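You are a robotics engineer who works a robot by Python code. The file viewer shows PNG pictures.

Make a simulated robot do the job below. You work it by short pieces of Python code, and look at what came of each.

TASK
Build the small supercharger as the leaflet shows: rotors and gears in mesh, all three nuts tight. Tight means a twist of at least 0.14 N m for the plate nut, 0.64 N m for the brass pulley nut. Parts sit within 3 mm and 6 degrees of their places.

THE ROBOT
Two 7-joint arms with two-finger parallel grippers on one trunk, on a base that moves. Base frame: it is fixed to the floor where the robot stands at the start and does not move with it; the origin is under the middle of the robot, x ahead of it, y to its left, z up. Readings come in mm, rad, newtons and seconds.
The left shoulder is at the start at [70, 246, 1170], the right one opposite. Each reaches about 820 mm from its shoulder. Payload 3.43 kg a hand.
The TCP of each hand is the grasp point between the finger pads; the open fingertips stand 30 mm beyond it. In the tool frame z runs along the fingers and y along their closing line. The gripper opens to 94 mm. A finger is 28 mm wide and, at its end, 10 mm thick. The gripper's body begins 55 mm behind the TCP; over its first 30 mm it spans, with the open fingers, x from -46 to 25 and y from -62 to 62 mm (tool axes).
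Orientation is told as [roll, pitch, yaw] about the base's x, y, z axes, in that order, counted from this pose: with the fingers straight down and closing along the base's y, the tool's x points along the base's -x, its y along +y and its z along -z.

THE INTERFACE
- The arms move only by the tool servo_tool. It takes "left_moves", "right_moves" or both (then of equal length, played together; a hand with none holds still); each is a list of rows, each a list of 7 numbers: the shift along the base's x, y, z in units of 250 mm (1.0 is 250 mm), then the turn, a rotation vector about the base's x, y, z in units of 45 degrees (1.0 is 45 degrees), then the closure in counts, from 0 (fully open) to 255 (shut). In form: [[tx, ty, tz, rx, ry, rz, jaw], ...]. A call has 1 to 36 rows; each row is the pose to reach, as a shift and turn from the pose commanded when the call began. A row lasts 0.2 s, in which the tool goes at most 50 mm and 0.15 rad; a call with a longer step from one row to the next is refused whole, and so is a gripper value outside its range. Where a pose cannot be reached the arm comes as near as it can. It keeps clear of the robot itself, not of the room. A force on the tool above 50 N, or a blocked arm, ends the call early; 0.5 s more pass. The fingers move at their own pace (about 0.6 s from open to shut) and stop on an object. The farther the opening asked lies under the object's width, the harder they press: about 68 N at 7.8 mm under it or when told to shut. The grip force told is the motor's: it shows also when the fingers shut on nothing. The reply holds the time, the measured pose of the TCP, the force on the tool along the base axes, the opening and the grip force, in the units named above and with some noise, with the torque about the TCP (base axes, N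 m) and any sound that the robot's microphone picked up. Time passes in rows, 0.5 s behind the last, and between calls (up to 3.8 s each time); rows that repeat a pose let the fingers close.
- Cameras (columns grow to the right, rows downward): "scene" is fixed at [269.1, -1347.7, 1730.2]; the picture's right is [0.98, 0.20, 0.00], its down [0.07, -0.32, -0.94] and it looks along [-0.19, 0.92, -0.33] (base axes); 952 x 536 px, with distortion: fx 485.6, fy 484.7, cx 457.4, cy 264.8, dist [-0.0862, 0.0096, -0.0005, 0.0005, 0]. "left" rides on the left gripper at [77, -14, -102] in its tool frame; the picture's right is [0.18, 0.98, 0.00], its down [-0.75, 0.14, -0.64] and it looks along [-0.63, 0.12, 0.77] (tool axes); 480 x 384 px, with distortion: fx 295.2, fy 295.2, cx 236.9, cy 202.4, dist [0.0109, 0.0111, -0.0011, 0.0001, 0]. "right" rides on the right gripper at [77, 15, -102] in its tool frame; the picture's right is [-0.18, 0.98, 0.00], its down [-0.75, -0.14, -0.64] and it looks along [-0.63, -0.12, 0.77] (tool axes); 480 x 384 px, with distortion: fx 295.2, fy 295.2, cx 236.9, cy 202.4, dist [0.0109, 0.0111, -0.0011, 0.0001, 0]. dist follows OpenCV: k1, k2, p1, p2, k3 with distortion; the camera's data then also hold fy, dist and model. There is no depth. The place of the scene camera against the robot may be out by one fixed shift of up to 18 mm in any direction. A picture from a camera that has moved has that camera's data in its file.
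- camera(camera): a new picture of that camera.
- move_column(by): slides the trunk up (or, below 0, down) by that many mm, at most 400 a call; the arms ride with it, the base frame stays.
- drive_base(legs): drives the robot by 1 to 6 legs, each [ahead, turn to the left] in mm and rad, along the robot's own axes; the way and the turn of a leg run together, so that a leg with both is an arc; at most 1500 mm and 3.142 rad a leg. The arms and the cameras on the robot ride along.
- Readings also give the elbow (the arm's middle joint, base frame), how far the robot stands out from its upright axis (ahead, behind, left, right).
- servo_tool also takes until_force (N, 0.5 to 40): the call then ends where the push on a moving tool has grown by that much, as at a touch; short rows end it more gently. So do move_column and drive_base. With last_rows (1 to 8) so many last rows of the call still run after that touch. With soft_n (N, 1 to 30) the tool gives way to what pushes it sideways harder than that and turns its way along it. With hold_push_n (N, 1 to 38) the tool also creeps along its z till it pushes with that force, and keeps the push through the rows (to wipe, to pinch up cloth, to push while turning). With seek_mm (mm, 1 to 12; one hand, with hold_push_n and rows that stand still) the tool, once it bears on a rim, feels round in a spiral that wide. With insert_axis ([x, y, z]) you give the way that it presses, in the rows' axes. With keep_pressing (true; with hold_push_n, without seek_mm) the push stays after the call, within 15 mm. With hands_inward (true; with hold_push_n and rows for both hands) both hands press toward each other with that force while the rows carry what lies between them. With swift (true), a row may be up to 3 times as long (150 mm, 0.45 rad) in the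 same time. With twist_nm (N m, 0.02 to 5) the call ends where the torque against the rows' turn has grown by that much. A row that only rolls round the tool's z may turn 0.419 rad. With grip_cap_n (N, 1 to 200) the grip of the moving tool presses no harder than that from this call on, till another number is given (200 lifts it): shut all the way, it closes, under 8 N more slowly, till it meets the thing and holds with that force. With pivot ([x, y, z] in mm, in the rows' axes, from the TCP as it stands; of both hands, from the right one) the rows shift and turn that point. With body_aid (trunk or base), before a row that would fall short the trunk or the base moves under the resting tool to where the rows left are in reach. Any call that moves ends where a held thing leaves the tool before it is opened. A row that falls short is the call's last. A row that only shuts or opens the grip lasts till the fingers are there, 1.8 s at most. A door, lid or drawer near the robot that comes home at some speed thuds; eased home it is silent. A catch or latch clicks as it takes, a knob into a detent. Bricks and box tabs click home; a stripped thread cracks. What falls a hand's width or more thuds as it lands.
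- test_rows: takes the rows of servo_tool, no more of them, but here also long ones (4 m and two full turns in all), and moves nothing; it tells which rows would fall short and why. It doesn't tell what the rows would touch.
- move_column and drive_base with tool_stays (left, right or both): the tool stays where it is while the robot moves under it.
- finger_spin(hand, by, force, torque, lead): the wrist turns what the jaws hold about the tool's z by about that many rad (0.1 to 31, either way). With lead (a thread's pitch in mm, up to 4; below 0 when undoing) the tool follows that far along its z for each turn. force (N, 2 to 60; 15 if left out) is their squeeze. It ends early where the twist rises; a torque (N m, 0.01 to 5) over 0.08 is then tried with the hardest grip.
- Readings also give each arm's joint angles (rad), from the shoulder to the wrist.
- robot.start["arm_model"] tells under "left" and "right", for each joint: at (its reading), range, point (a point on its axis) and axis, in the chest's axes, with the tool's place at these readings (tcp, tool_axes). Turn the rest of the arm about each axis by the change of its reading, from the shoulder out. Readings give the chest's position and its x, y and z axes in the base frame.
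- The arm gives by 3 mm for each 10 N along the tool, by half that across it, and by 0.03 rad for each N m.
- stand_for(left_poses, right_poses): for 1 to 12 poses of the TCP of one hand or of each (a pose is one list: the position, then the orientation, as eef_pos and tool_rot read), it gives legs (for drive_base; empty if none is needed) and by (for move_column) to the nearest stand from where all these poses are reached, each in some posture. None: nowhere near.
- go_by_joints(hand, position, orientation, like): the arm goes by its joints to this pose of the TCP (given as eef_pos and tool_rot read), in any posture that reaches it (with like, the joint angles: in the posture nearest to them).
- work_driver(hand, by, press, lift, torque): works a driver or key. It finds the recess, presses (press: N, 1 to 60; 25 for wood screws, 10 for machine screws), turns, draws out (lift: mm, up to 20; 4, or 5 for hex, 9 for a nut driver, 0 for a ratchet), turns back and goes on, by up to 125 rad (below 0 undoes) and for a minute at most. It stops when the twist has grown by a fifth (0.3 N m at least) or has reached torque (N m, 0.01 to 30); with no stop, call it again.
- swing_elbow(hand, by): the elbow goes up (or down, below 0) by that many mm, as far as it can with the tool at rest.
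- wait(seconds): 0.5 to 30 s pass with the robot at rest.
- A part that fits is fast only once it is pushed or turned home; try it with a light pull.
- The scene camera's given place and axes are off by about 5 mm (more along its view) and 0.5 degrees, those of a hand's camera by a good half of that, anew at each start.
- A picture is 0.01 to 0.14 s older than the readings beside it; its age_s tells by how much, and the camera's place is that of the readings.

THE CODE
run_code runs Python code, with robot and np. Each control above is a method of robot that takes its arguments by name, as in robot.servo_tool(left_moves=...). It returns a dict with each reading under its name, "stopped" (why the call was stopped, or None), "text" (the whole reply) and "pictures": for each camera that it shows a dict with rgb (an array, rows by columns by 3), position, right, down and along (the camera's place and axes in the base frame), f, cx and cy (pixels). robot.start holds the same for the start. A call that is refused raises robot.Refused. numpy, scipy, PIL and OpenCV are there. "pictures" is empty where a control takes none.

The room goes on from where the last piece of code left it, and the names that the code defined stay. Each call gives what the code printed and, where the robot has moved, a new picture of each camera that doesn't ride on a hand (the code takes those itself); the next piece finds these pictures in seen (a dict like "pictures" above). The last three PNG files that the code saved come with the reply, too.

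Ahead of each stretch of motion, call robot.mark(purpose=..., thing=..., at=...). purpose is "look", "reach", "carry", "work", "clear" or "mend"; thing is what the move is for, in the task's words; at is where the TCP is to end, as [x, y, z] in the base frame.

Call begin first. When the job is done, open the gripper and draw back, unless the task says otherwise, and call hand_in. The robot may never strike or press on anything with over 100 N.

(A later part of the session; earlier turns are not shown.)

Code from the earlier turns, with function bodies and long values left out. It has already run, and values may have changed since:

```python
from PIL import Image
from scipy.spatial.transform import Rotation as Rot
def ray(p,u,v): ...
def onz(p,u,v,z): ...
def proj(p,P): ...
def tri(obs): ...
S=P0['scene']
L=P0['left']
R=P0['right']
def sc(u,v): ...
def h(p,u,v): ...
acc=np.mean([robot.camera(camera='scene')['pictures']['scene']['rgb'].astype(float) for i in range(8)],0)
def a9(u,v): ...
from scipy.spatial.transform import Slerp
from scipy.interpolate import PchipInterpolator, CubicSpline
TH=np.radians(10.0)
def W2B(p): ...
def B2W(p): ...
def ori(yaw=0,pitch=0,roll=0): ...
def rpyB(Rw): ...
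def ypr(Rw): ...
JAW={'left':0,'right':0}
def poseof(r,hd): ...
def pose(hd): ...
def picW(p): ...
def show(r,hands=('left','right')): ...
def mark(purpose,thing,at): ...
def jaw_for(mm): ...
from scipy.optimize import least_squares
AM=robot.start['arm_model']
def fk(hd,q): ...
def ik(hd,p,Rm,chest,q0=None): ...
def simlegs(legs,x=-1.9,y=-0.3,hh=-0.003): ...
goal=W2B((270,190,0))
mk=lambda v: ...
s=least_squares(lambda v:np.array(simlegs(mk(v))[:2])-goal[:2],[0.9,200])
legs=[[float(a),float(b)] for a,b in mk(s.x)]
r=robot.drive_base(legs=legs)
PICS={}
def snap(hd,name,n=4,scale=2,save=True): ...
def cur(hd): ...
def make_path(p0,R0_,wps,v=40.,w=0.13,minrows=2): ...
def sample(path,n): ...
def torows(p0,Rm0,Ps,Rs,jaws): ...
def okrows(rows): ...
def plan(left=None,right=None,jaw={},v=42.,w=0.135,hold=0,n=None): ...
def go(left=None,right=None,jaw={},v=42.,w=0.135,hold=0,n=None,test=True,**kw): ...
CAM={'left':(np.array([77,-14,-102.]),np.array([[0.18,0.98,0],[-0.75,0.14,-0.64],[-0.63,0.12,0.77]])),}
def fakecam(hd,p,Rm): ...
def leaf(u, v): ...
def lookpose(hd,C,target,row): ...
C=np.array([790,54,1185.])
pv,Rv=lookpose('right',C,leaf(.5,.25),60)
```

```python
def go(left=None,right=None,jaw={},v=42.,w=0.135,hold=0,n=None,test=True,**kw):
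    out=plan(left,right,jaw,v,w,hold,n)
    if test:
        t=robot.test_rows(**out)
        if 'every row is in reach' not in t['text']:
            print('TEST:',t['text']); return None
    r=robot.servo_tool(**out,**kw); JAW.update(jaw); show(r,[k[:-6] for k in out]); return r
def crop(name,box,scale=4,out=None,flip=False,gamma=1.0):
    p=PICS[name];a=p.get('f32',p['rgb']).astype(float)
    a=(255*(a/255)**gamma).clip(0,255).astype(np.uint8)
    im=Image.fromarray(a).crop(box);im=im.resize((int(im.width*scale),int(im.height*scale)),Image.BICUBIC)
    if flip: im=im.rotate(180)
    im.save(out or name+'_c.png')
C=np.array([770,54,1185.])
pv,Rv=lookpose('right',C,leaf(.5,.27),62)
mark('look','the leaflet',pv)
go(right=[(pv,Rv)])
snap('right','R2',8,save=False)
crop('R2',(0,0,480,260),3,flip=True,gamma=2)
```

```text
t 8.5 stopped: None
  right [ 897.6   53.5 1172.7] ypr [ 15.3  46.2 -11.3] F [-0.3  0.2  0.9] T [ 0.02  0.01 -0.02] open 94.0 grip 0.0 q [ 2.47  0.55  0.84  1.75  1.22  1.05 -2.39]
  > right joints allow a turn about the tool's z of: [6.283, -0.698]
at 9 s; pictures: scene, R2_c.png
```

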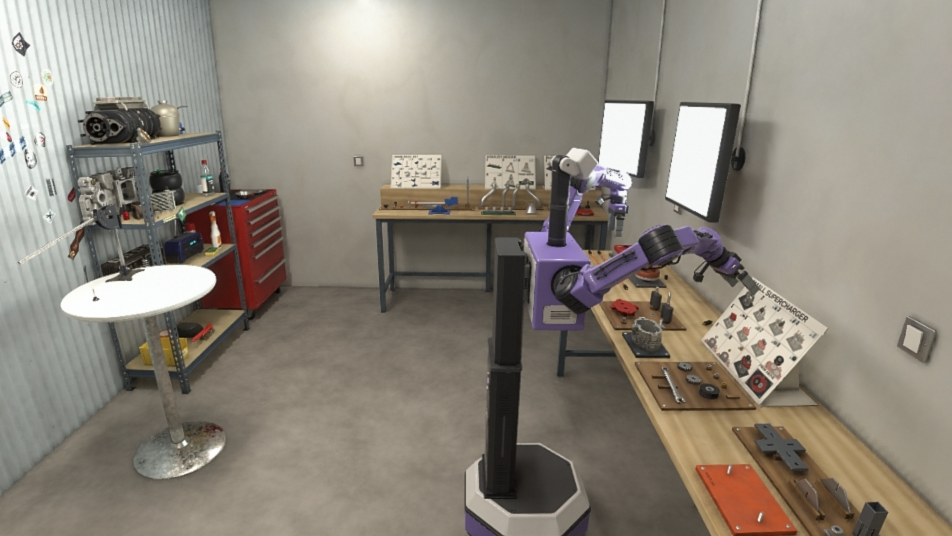

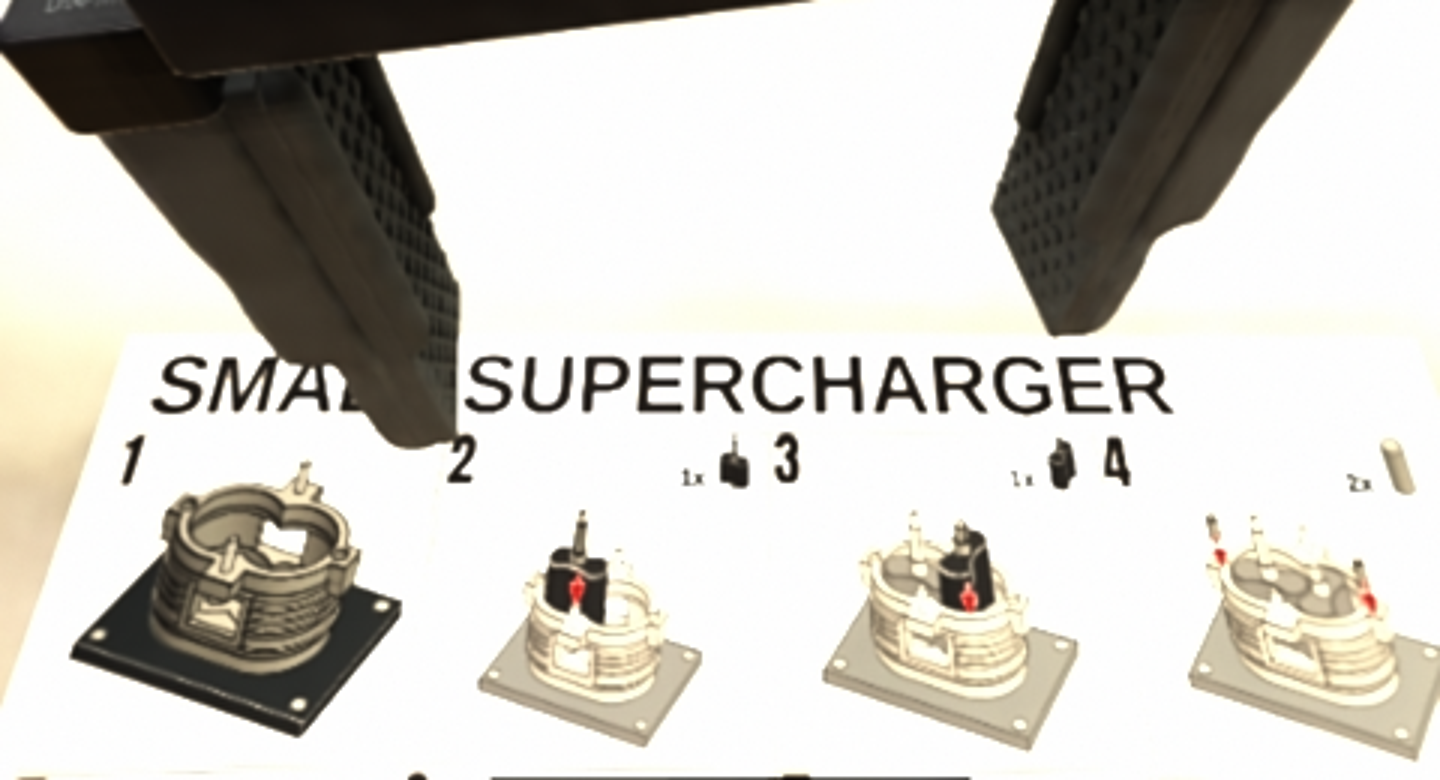

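```python
crop('R2',(0,0,340,125),5,flip=True,gamma=2.5,out='b.png')
C=np.array([745,54,1140.])
pv,Rv=lookpose('right',C,leaf(.5,.56),62);print(pv,ypr(Rv))
mark('look','the leaflet',pv)
go(right=[(pv,Rv)])
snap('right','R3',8,save=False)
crop('R3',(0,0,480,260),3.5,flip=True,gamma=2)
```

```text
[ 869.199   54.465 1112.234] [13.704 39.398 -8.845]
t 9.7 stopped: None
  right [ 869.3   54.  1112.5] ypr [13.7 39.9 -8.9] F [ 0.2  0.3 -0.9] T [-0.01 -0.02  0.  ] open 94.0 grip 0.1 q [ 2.43  0.57  0.81  1.86  1.22  1.04 -2.33]
  > right joints allow a turn about the tool's z of: [6.283, -0.698]
at 10 s; pictures: scene, b.png, R3_c.png
```

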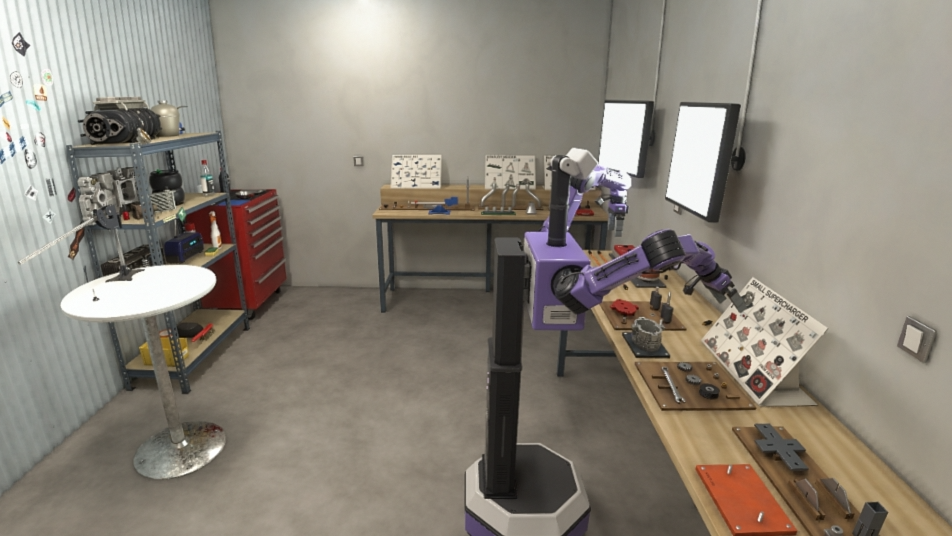

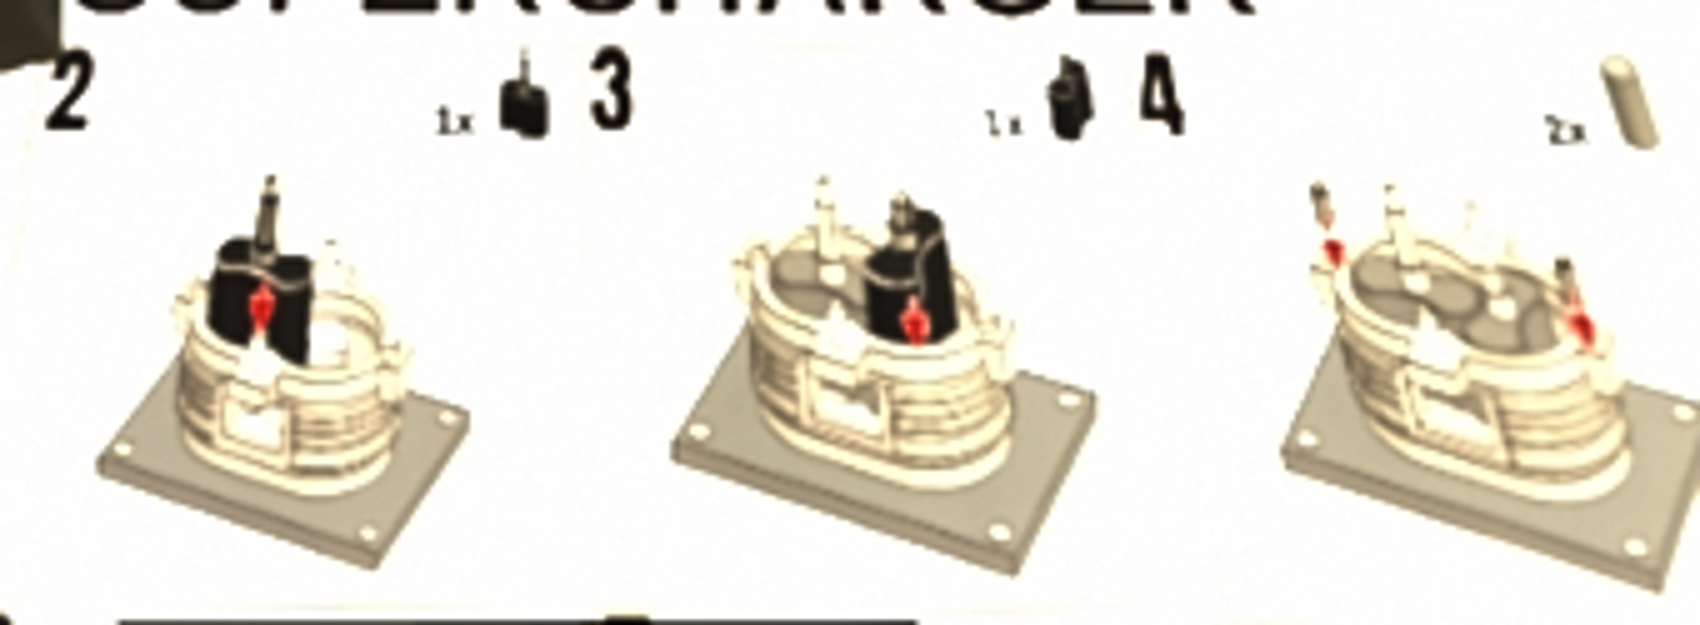

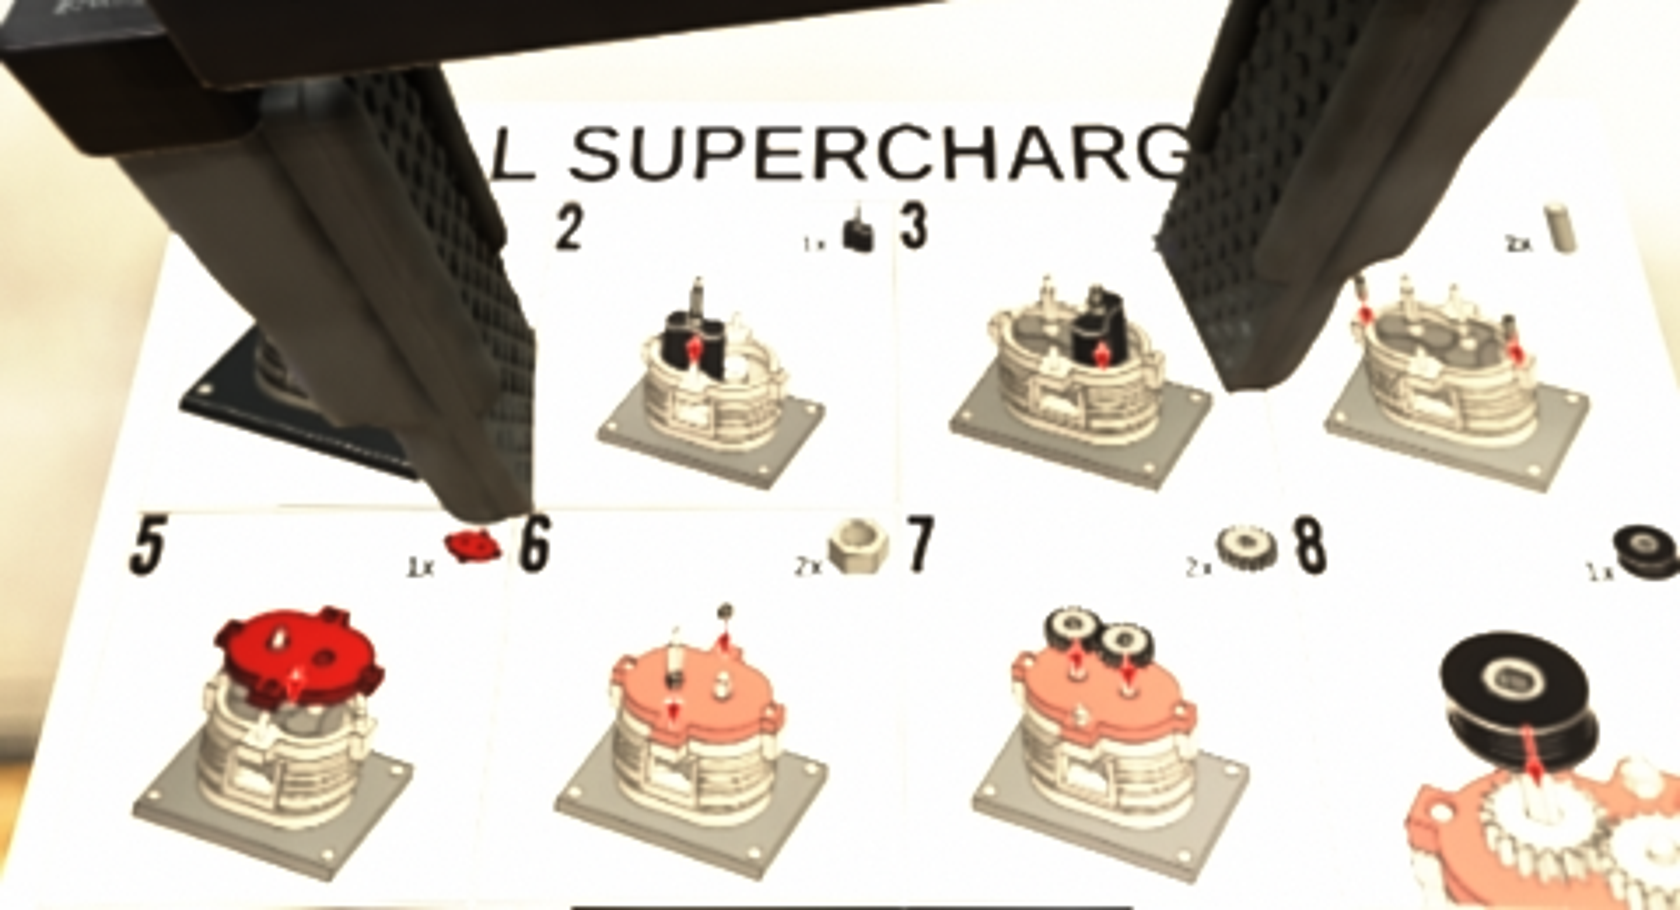

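```python
crop('R3',(0,0,240,120),7,flip=True,gamma=2.5,out='b.png')
C=np.array([715,44,1085.])
pv,Rv=lookpose('right',C,leaf(.52,.84),62);print(pv,ypr(Rv))
mark('look','the leaflet',pv)
go(right=[(pv,Rv)])
snap('right','R4',8,save=False)
crop('R4',(0,0,480,260),3.5,flip=True,gamma=2)
```

```text
[ 836.746   44.465 1047.93 ] [12.943 35.182 -7.59 ]
t 11.0 stopped: None
  right [ 835.9   44.6 1046.2] ypr [13.  34.7 -7.6] F [-0.2  0.   0.7] T [-0.   -0.01  0.  ] open 94.0 grip 0.0 q [ 2.38  0.61  0.75  1.98  1.15  1.01 -2.22]
  > right joints allow a turn about the tool's z of: [6.283, -0.873]
at 11 s; pictures: scene, b.png, R4_c.png
```

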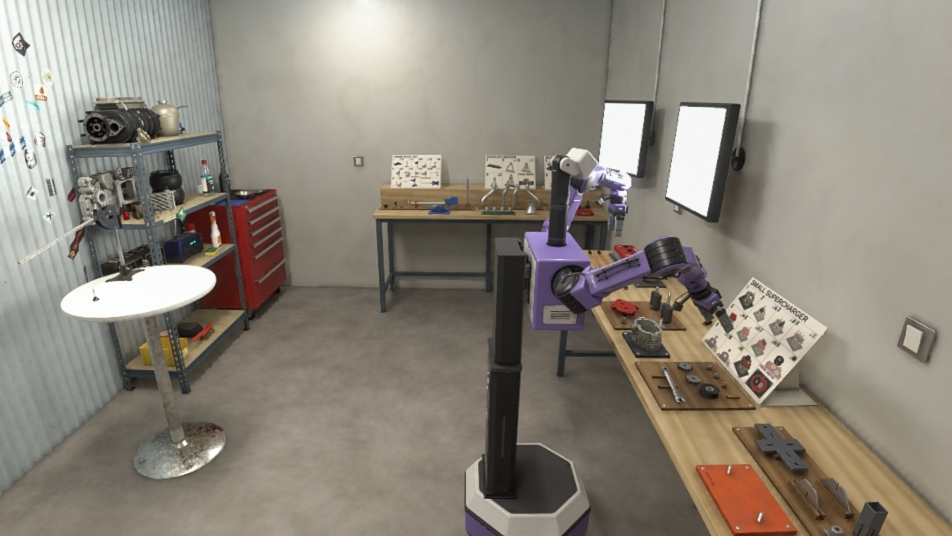

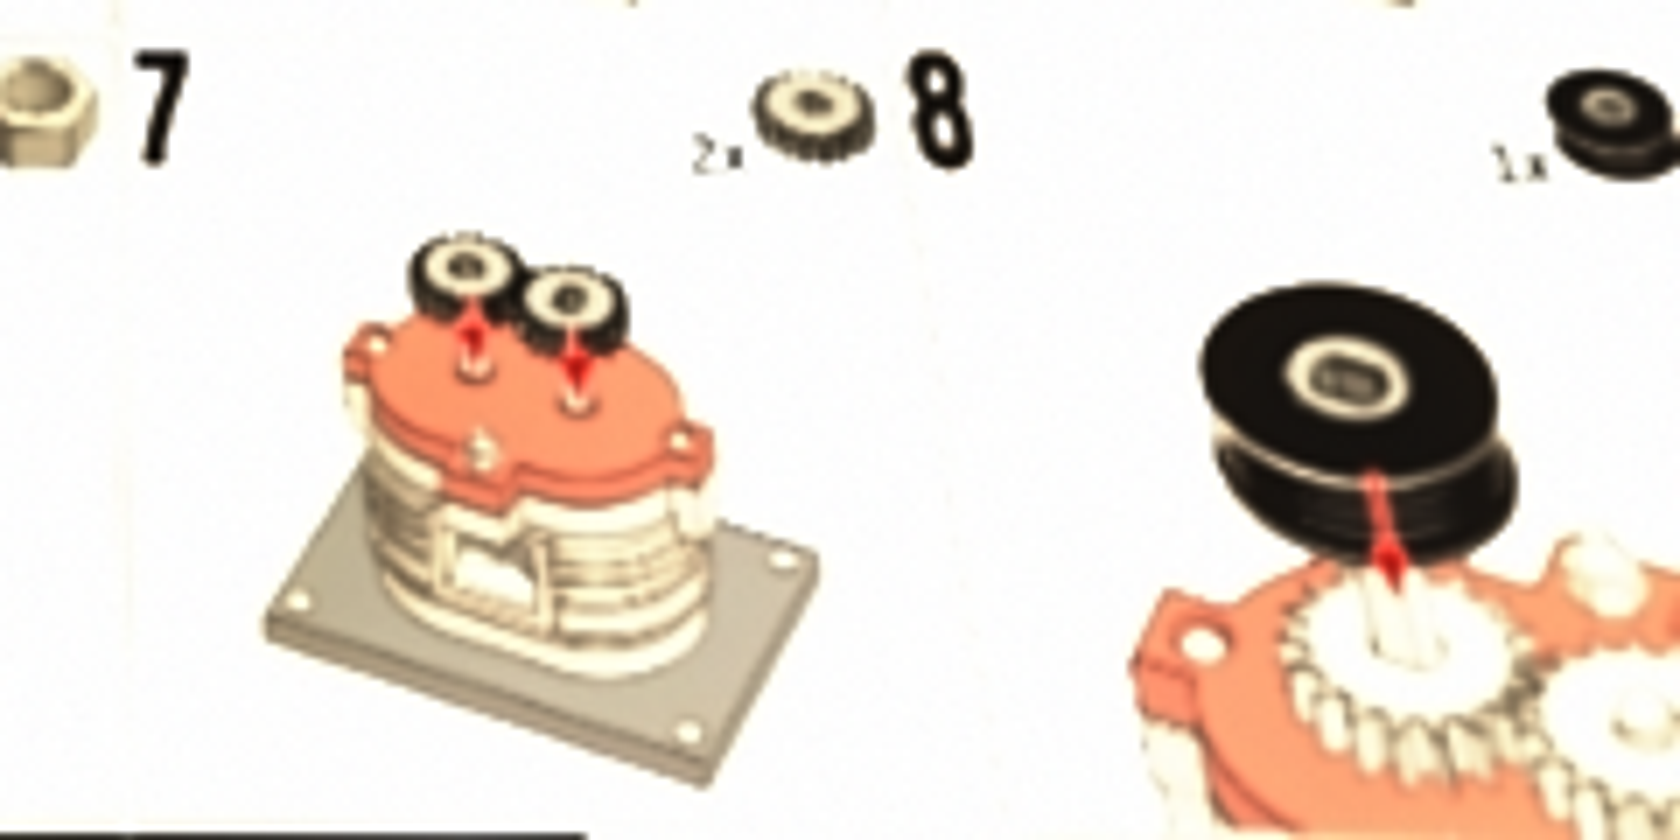

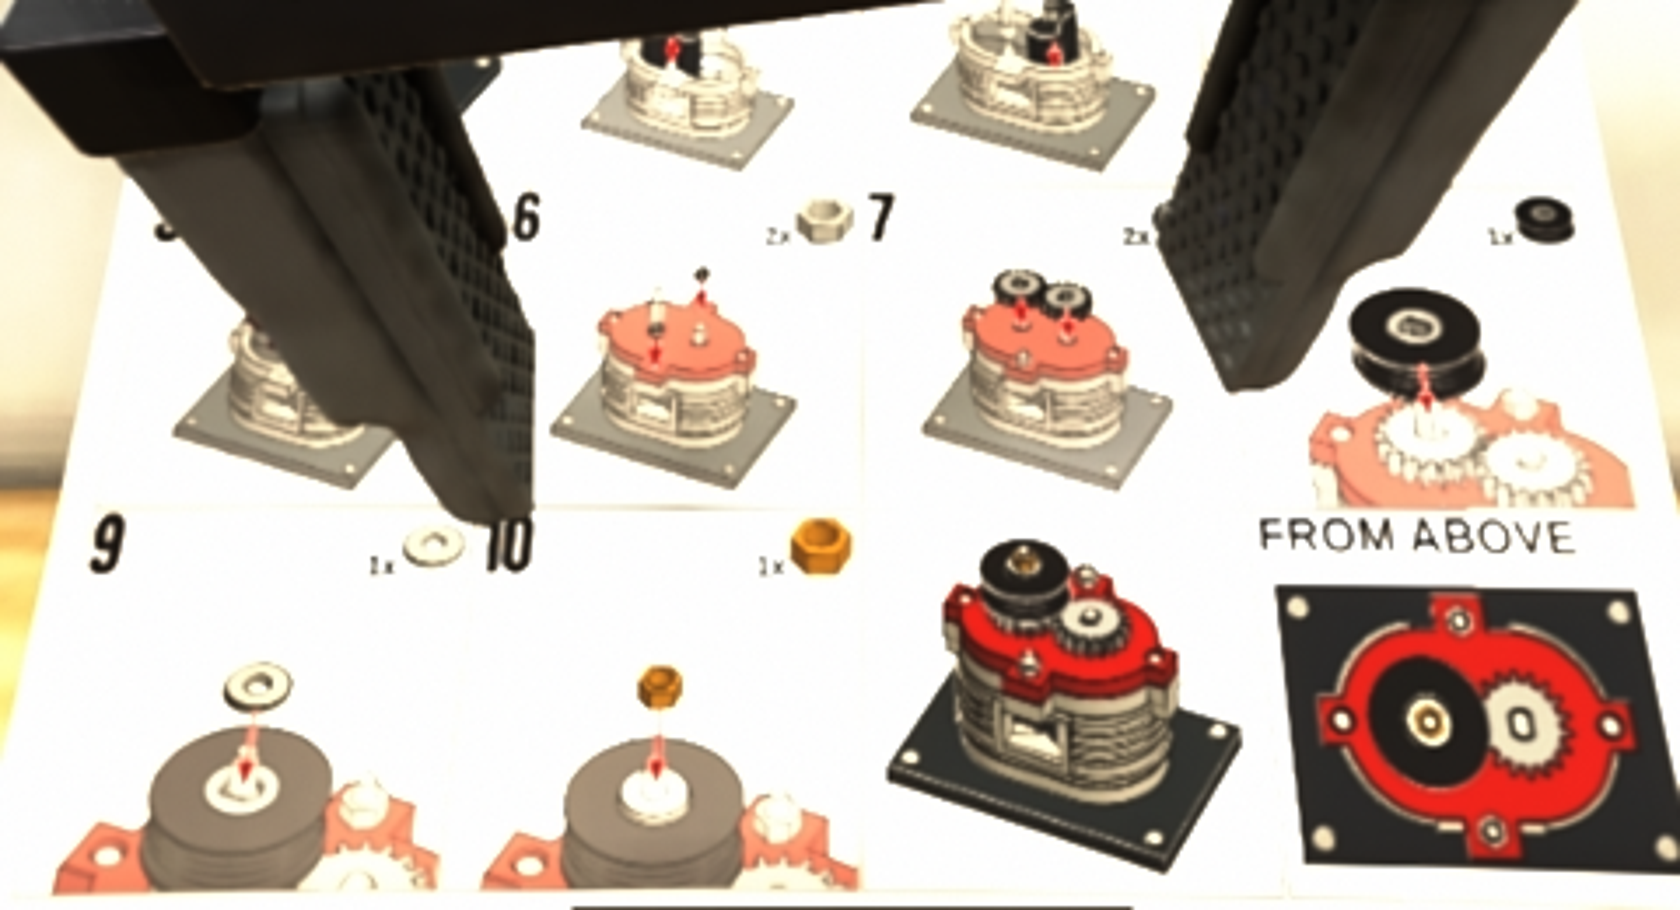

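```python
crop('R4',(0,0,240,120),7,flip=True,gamma=1.5,out='a.png')
crop('R2',(340,0,480,120),8,flip=True,gamma=1.5,out='b.png')
crop('R1',(180,0,340,120),8,flip=True,gamma=2,out='c.png')
```

```text
at 11 s; pictures: a.png, b.png, c.png
```

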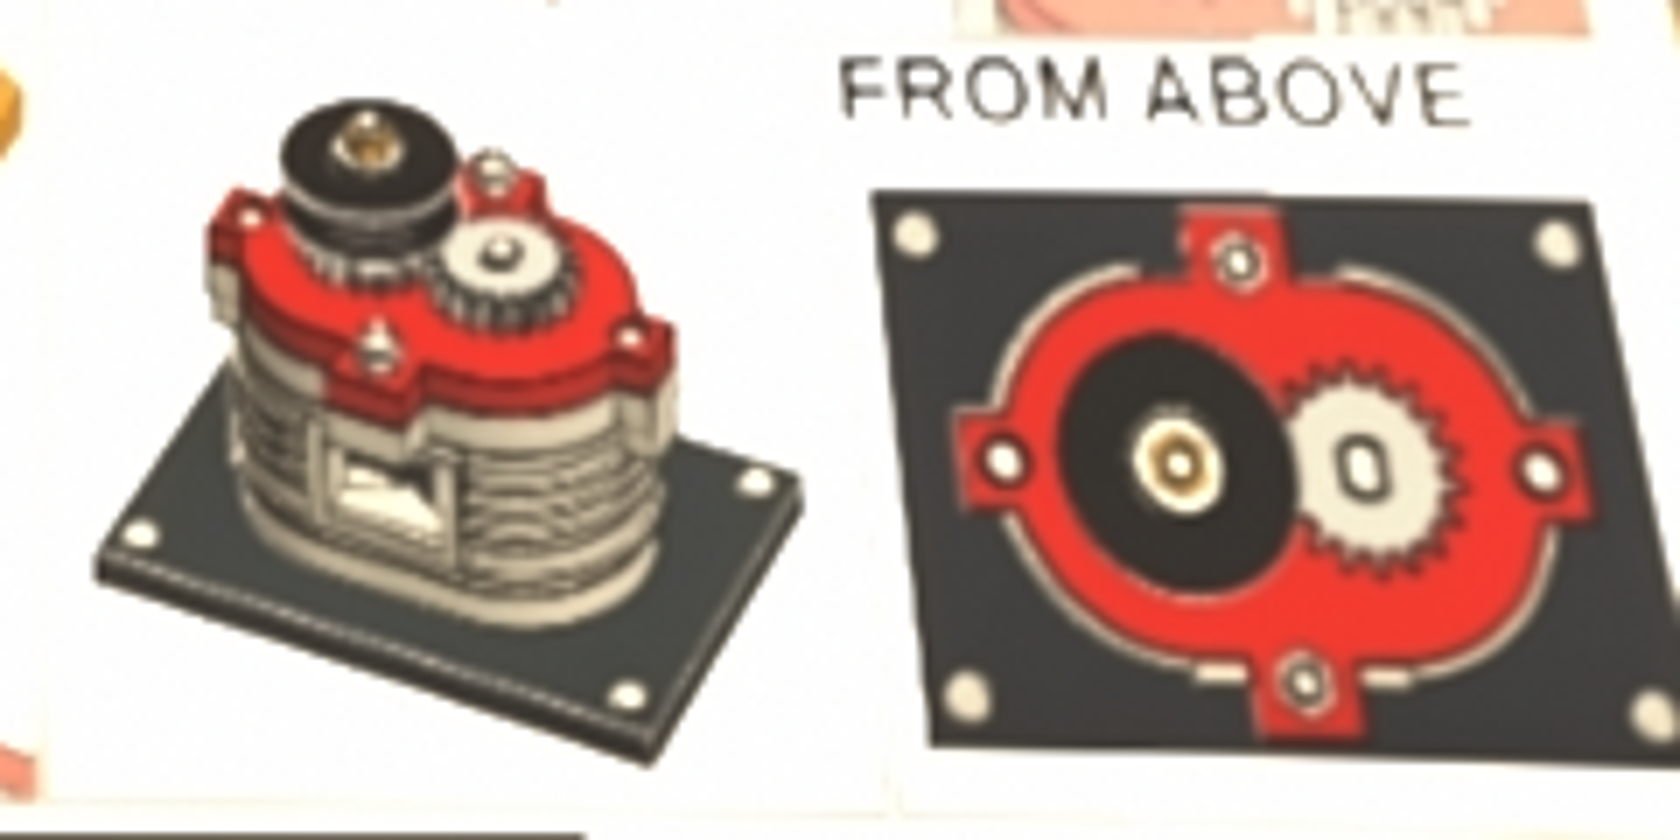

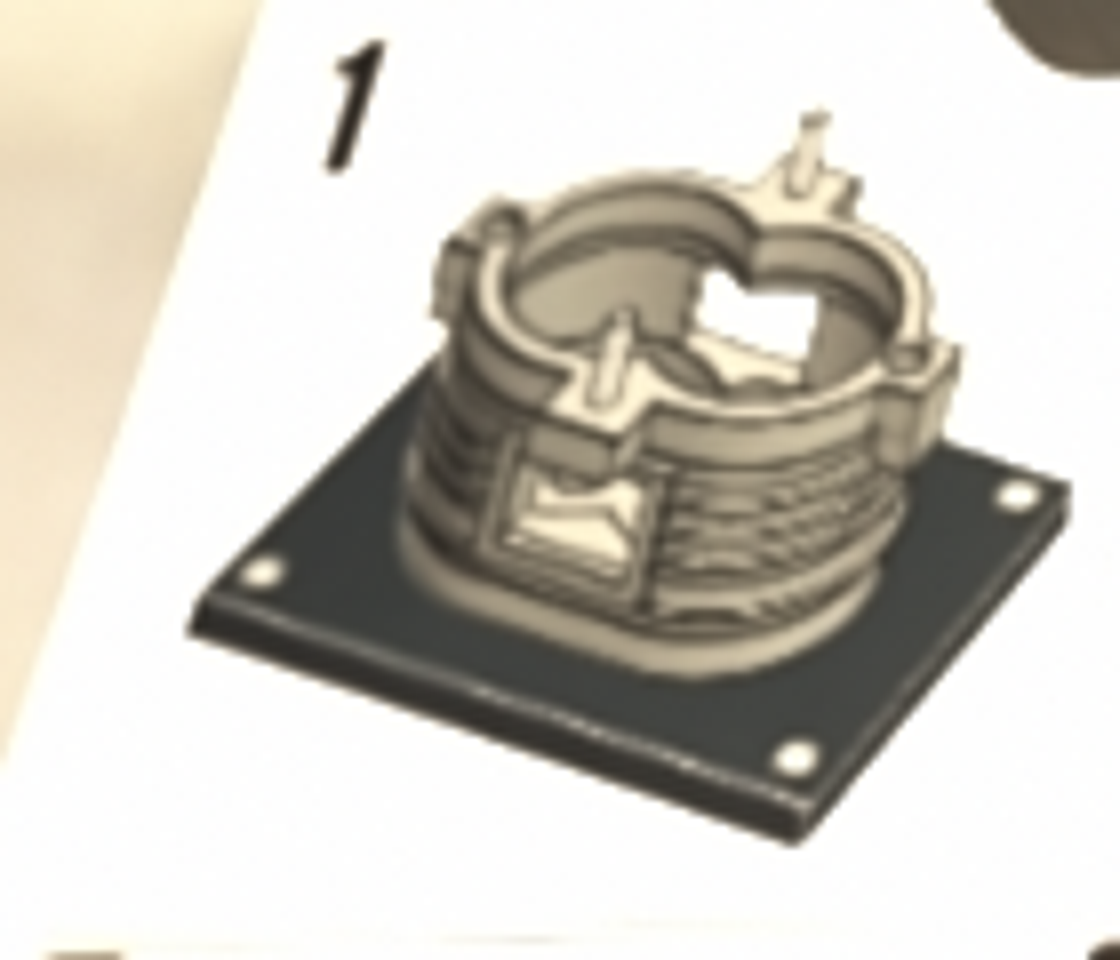

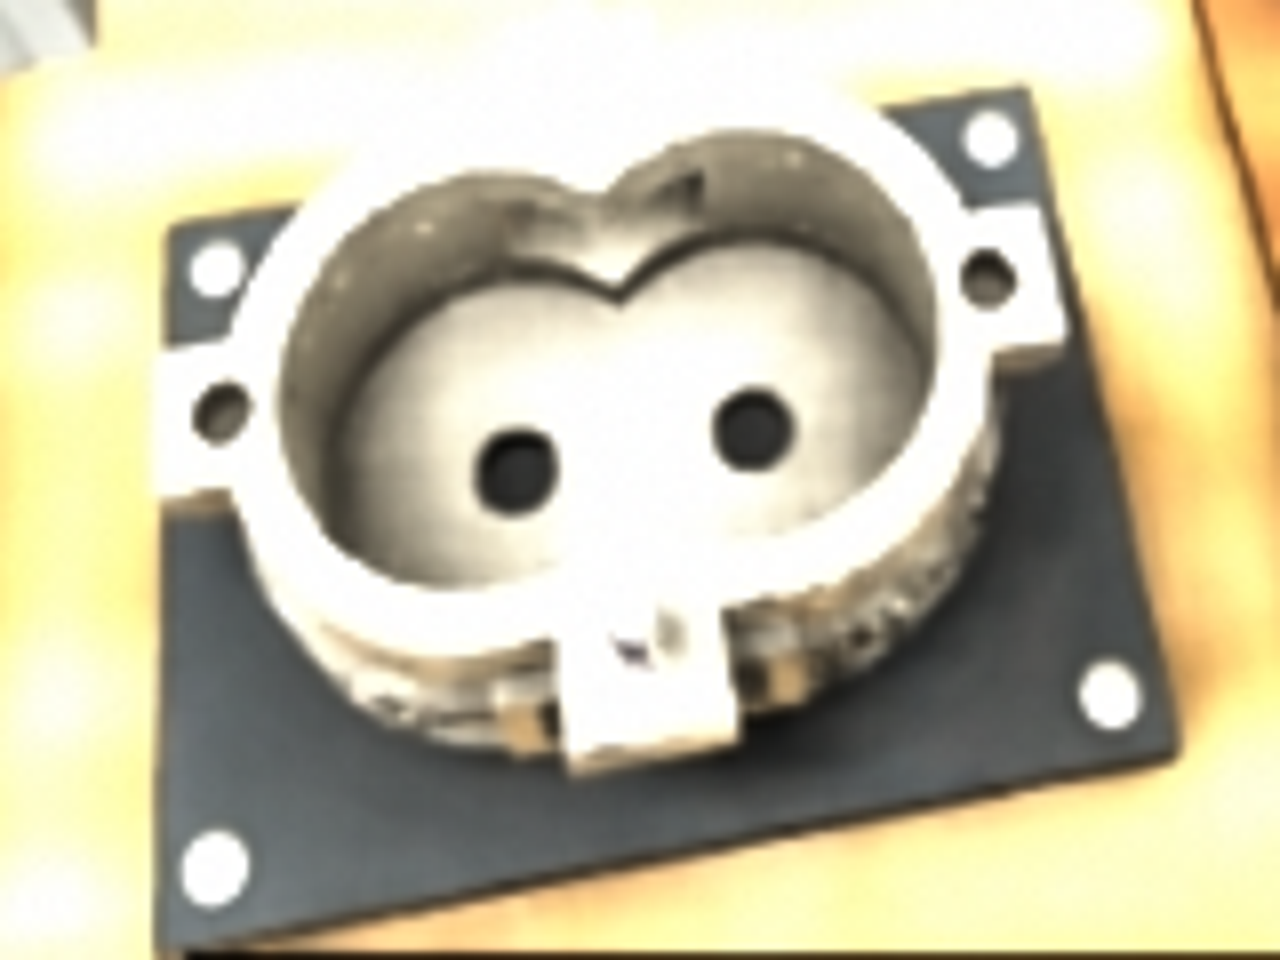

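```python
crop('L0',(110,130,340,260),7,flip=True,gamma=1.2,out='a.png')
crop('L1',(0,0,200,190),6,flip=True,gamma=1,out='b.png')
crop('R1',(0,20,220,200),6,flip=True,gamma=2,out='c.png')
```

```text
at 11 s; pictures: a.png, b.png, c.png
```

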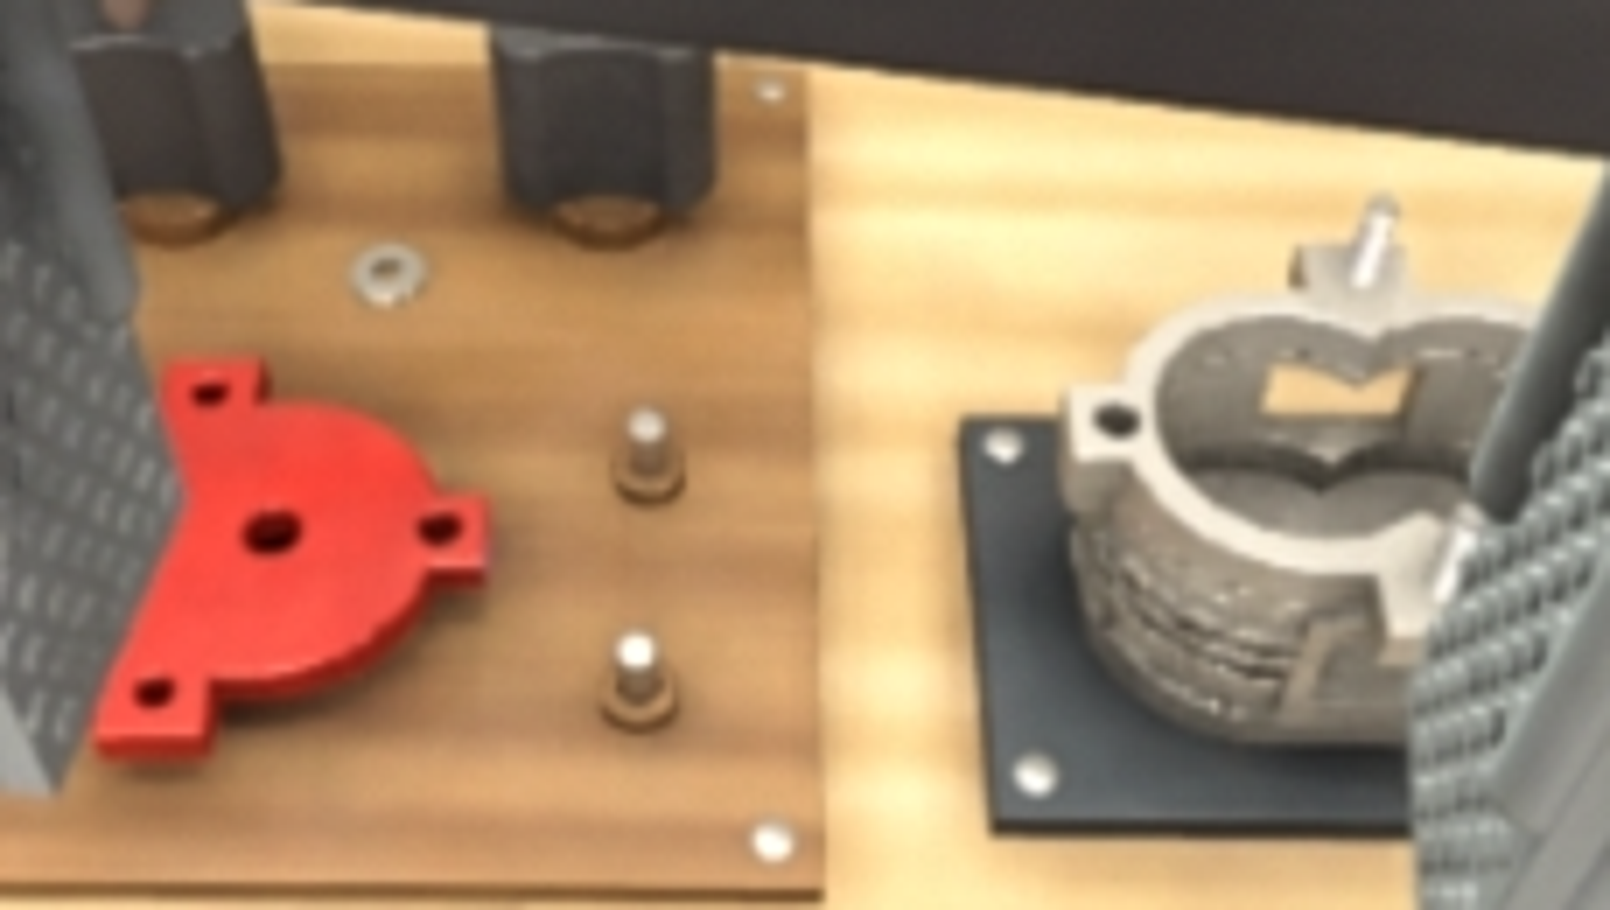

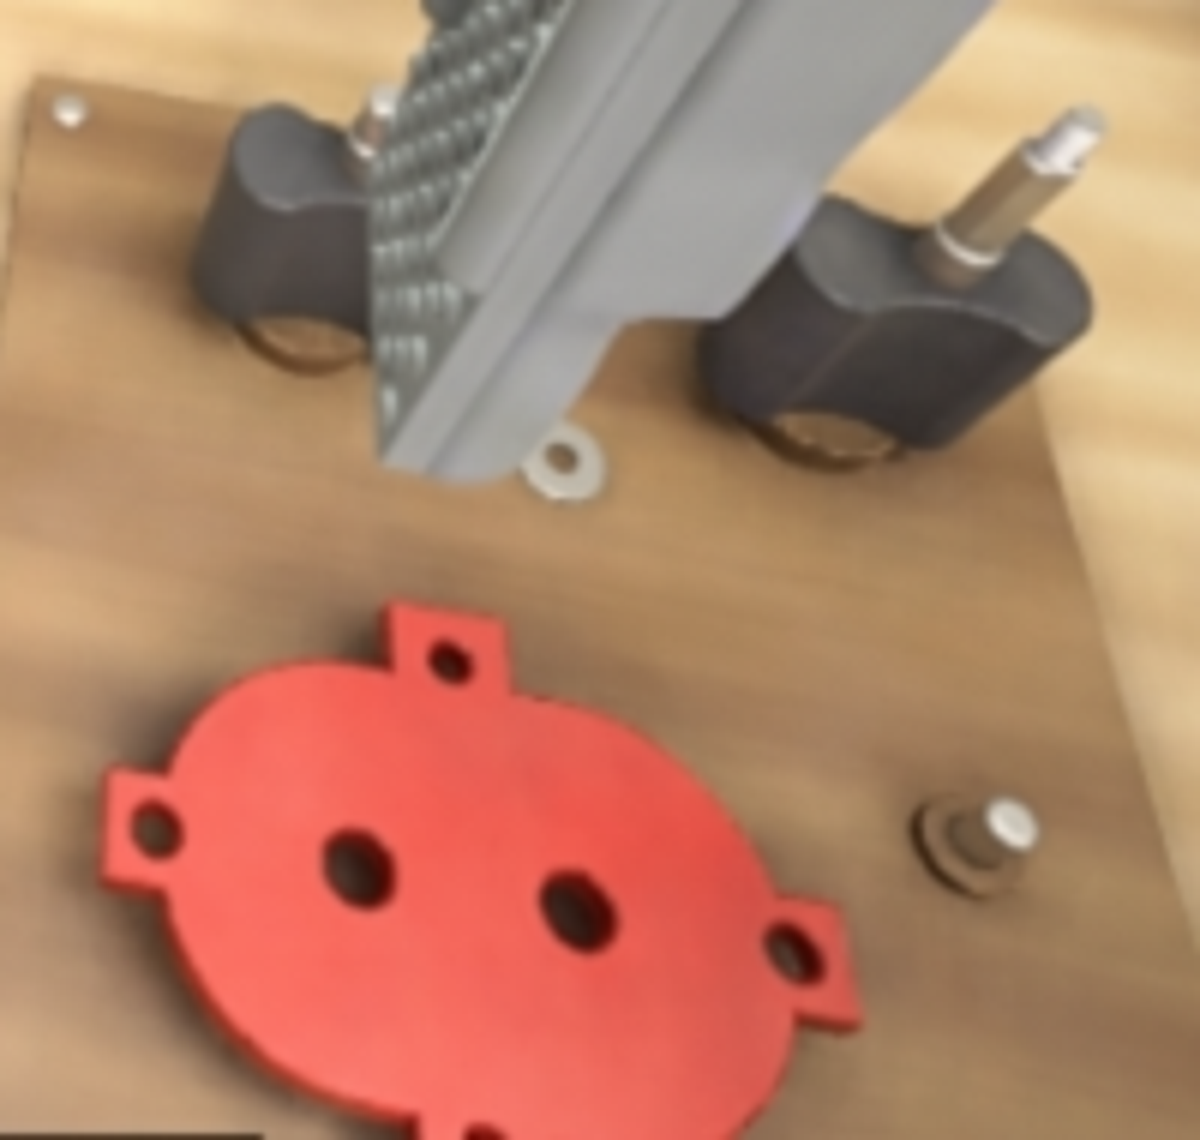

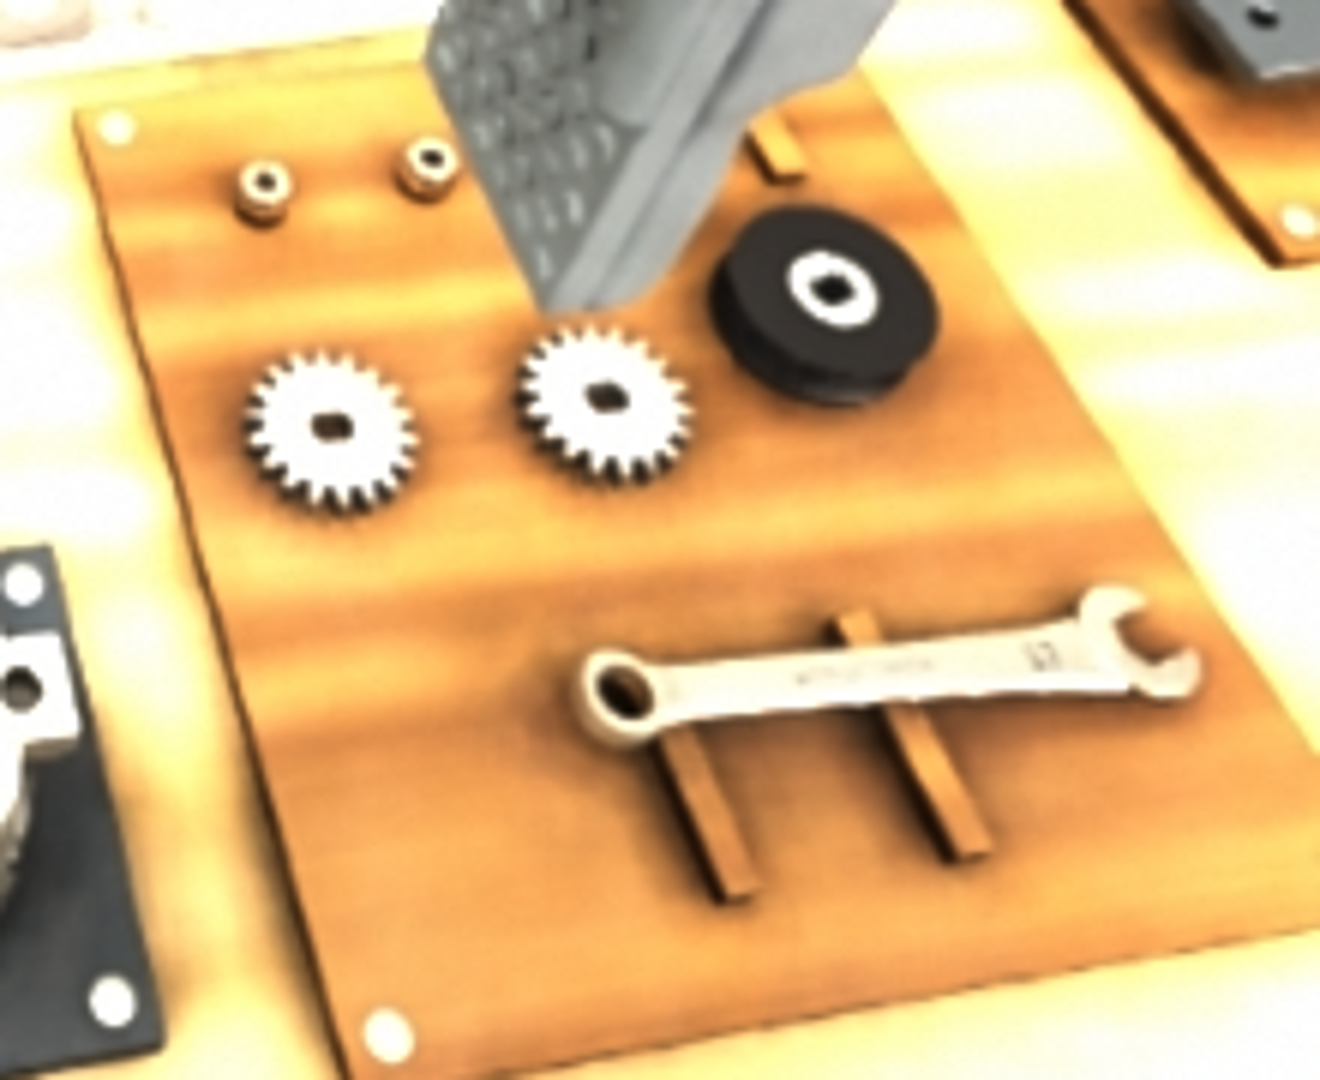

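```python
OBS={}
def add(name,box,s,flip,d):
    for k,(u,v) in d.items():
        if flip: uv=(box[2]-(u+.5)/s-.5,box[3]-(v+.5)/s-.5)
        else: uv=(box[0]+(u+.5)/s-.5,box[1]+(v+.5)/s-.5)
        OBS[(name,k)]=uv
add('L0',(110,130,340,260),7,True,dict(washer=(387,270),pl_sF=(209,391),pl_sN=(154,691),pl_hR=(272,532),pl_dR=(440,528),pinF=(646,424),pinN=(636,651),lbFR=(770,91),lbNR=(772,842),bsFL=(1002,444),bsNL=(1035,774),dowL=(1119,420),studF=(1383,207)))
add('L1',(0,0,200,190),6,True,dict(washer=(565,460),pl_sF=(450,661),pl_dL=(156,829),pl_hL=(358,868),pl_hR=(578,910),pl_dR=(794,954),pinF=(1012,822),lbFL=(68,111),rot1=(1085,122)))
add('R1',(180,0,340,120),8,True,dict(bsFL=(215,268),bsFR=(989,137),bsNL=(215,868),bsNR=(1109,695),dowL=(221,411),dowR=(987,277),flL=(516,472),flR=(753,429)))
add('R1',(0,0),2,False,dict(washer=(839,211),pinN=(777,34),pinF=(761,145),pl_dR=(848,76),pl_hR=(916,61),pl_sF=(932,128)))
add('R1',(0,20,220,200),6,True,dict(rbFL=(116,128),rbNL=(388,1034),nutA=(266,182),nutB=(431,158),gearA=(332,426),gearB=(607,397),pulley=(832,288),ring=(623,690)))
add('L0',(0,0),2,False,dict(rbNL=(110,274),lbNL=(756,282)))
add('R0',(0,0),2,False,dict(bsNR=(798,286),rbNR=(475,367),pulley=(570,470),gearB=(631,436),nutB=(664,482),ring=(657,379)))
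add('S0',(560,220),5,False,dict(lbNR=(286,535),lbFR=(611,538),bsNL=(329,568),bsNR=(391,668),rbNL=(396,718),rbNR=(521,928),washer=(464,473),pulley=(748,846),gearB=(668,793),gearA=(624,730),studF=(507,497),rot1=(548,362),rbFL=(771,717),nutA=(745,730),nutB=(780,772)))
CAL={'left':np.zeros(6),'right':np.zeros(6),'scene':np.zeros(6)}
def cal(p,c=None,e=None):
    c=CAL[p.get('hand','scene')] if c is None else c
    if e is not None: c=c+e
    M=np.stack([p['right'],p['down'],p['along']]);q={k:x for k,x in p.items()}
    q['position']=p['position']+c[:3]@M
    q['right'],q['down'],q['along']=Rot.from_rotvec(c[3:]).as_matrix()@M
    return q
PT={};PE={}
def ba(verbose=True,extra=None):
    from collections import Counter
    cnt=Counter(k for _,k in OBS);names=[k for k in cnt if cnt[k]>1]
    pics=sorted({n for n,k in OBS if k in names and PICS[n].get('hand')})
    X0=[PT[k] if k in PT else tri([(cal(PICS[n]),*uv) for (n,kk),uv in OBS.items() if kk==k])[0] for k in names]
    byp={}
    for (n,k),uv in OBS.items():
        if k in names: byp.setdefault(n,[]).append((names.index(k),uv))
    npic=len(pics)
    def un(x): return dict(left=x[:6],right=x[6:12],scene=x[12:18]),dict(zip(pics,x[18:18+6*npic].reshape(-1,6))),x[18+6*npic:].reshape(-1,3)
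    def f(x,rep=False):
        c,e,X=un(x);res=[]
        for n,l in byp.items():
            p=PICS[n];d=proj(cal(p,c[p.get('hand','scene')],e.get(n)),X[[i for i,_ in l]])-np.array([uv for _,uv in l])
            if rep: print(n,'rms',np.sqrt((d**2).mean()).round(2),{names[i]:dd.round(1).tolist() for (i,_),dd in zip(l,d) if np.abs(dd).max()>0.9}, e.get(n,np.zeros(6))[:3].round(1))
            res.append(d.ravel()/0.4)
        res+= [c['left']/([2.5]*3+[.005]*3),c['right']/([2.5]*3+[.005]*3),c['scene']/([12]*3+[.01]*3)]
        for n in pics: res.append(e[n]/(np.array([.3]*3+[.0012]*3)*(3 if n in('L0','R0') else 1)))
        if extra: res.append(extra(dict(zip(names,X)),c))
        return np.concatenate(res)
    x0=np.r_[CAL['left'],CAL['right'],CAL['scene'],np.concatenate([PE.get(n,np.zeros(6)) for n in pics]),np.ravel(X0)]
    s=least_squares(f,x0,loss='soft_l1',f_scale=2,x_scale='jac')
    c,e,X=un(s.x);CAL.update(c);PE.update(e);PT.update(zip(names,X))
    sd=np.sqrt(np.diag(np.linalg.pinv(s.jac.T@s.jac)));sc_,_,sX=un(sd)
    if verbose:
        f(s.x,True)
        for k in c: print(k,c[k][:3].round(2),(c[k][3:]*1000).round(1),'+-',sc_[k][:3].round(2),(sc_[k][3:]*1000).round(1))
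        for k,x,y in zip(names,X,sX): print(k,x.round(1),y.round(1))
def CP(n): return cal(PICS[n],None,PE.get(n))
ba()
```

```text
L0 rms 0.13 {} [ 0.   0.2 -0. ]
L1 rms 0.12 {} [-0. -0. -0.]
R1 rms 0.16 {} [-0.  -0.   0.1]
R0 rms 0.13 {} [ 0.2  0.1 -0.5]
S0 rms 0.14 {} [0. 0. 0.]
left [-0.06  0.28 -0.42] [-0.2 -0.7 -0.6] +- [2.05 2.09 1.9 ] [4.  4.  3.3]
right [ 0.29 -0.52  0.09] [ 2.3 -3.3 -1.8] +- [2.07 2.11 1.93] [4.1 3.5 3.1]
scene [-0.24  4.65 -6.4 ] [2.6 1.4 3. ] +- [7.21 8.62 9.23] [4.4 3.7 6.1]
washer [795.  468.5 863.4] [2.9 2.5 3.2]
pl_sF [729.8 505.8 886.3] [2.7 2.4 3.1]
pl_hR [684.2 482.2 885.4] [2.5 2.4 3. ]
pl_dR [685.4 440.2 885.1] [2.5 2.4 2.9]
pinF [722.3 389.7 882. ] [2.7 2.4 3. ]
pinN [651.7 389.7 881.8] [2.5 2.4 3.2]
lbFR [877.9 356.3 860.3] [3.5 2.8 3.5]
lbNR [613.6 357.1 859.6] [2.7 2.4 3.6]
bsFL [731.8 293.9 863.4] [2.9 2.5 3.6]
bsNL [630.  293.9 863.5] [2.5 2.4 3.1]
dowL [681.3 278.7 935.5] [2.5 2.3 3. ]
studF [725.2 216.  961.5] [2.8 2.5 2.9]
rot1 [825.6 406.2 992. ] [3.  2.6 2.9]
bsNR [628.8 136.2 865.5] [2.6 2.7 3. ]
rbFL [875.9  72.3 863.5] [3.3 3.  3.4]
rbNL [612.   73.1 862.1] [2.6 2.8 3.1]
nutA [838.6  34.4 876.5] [3.2 3.  3.3]
nutB [837.8 -19.5 876.9] [3.2 3.2 3.2]
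gearA [757.2  39.7 873.3] [2.9 3.  3.2]
gearB [752.4 -41.1 874.3] [3.  3.1 3.1]
pulley [ 770.3 -115.9  884.1] [3.1 3.3 3.1]
ring [670.   -3.3 889.6] [2.7 2.9 3. ]
rbNR [ 611.3 -170.5  863.3] [3.1 3.4 3.4]
at 11 s; pictures: none, as the robot has not moved
```

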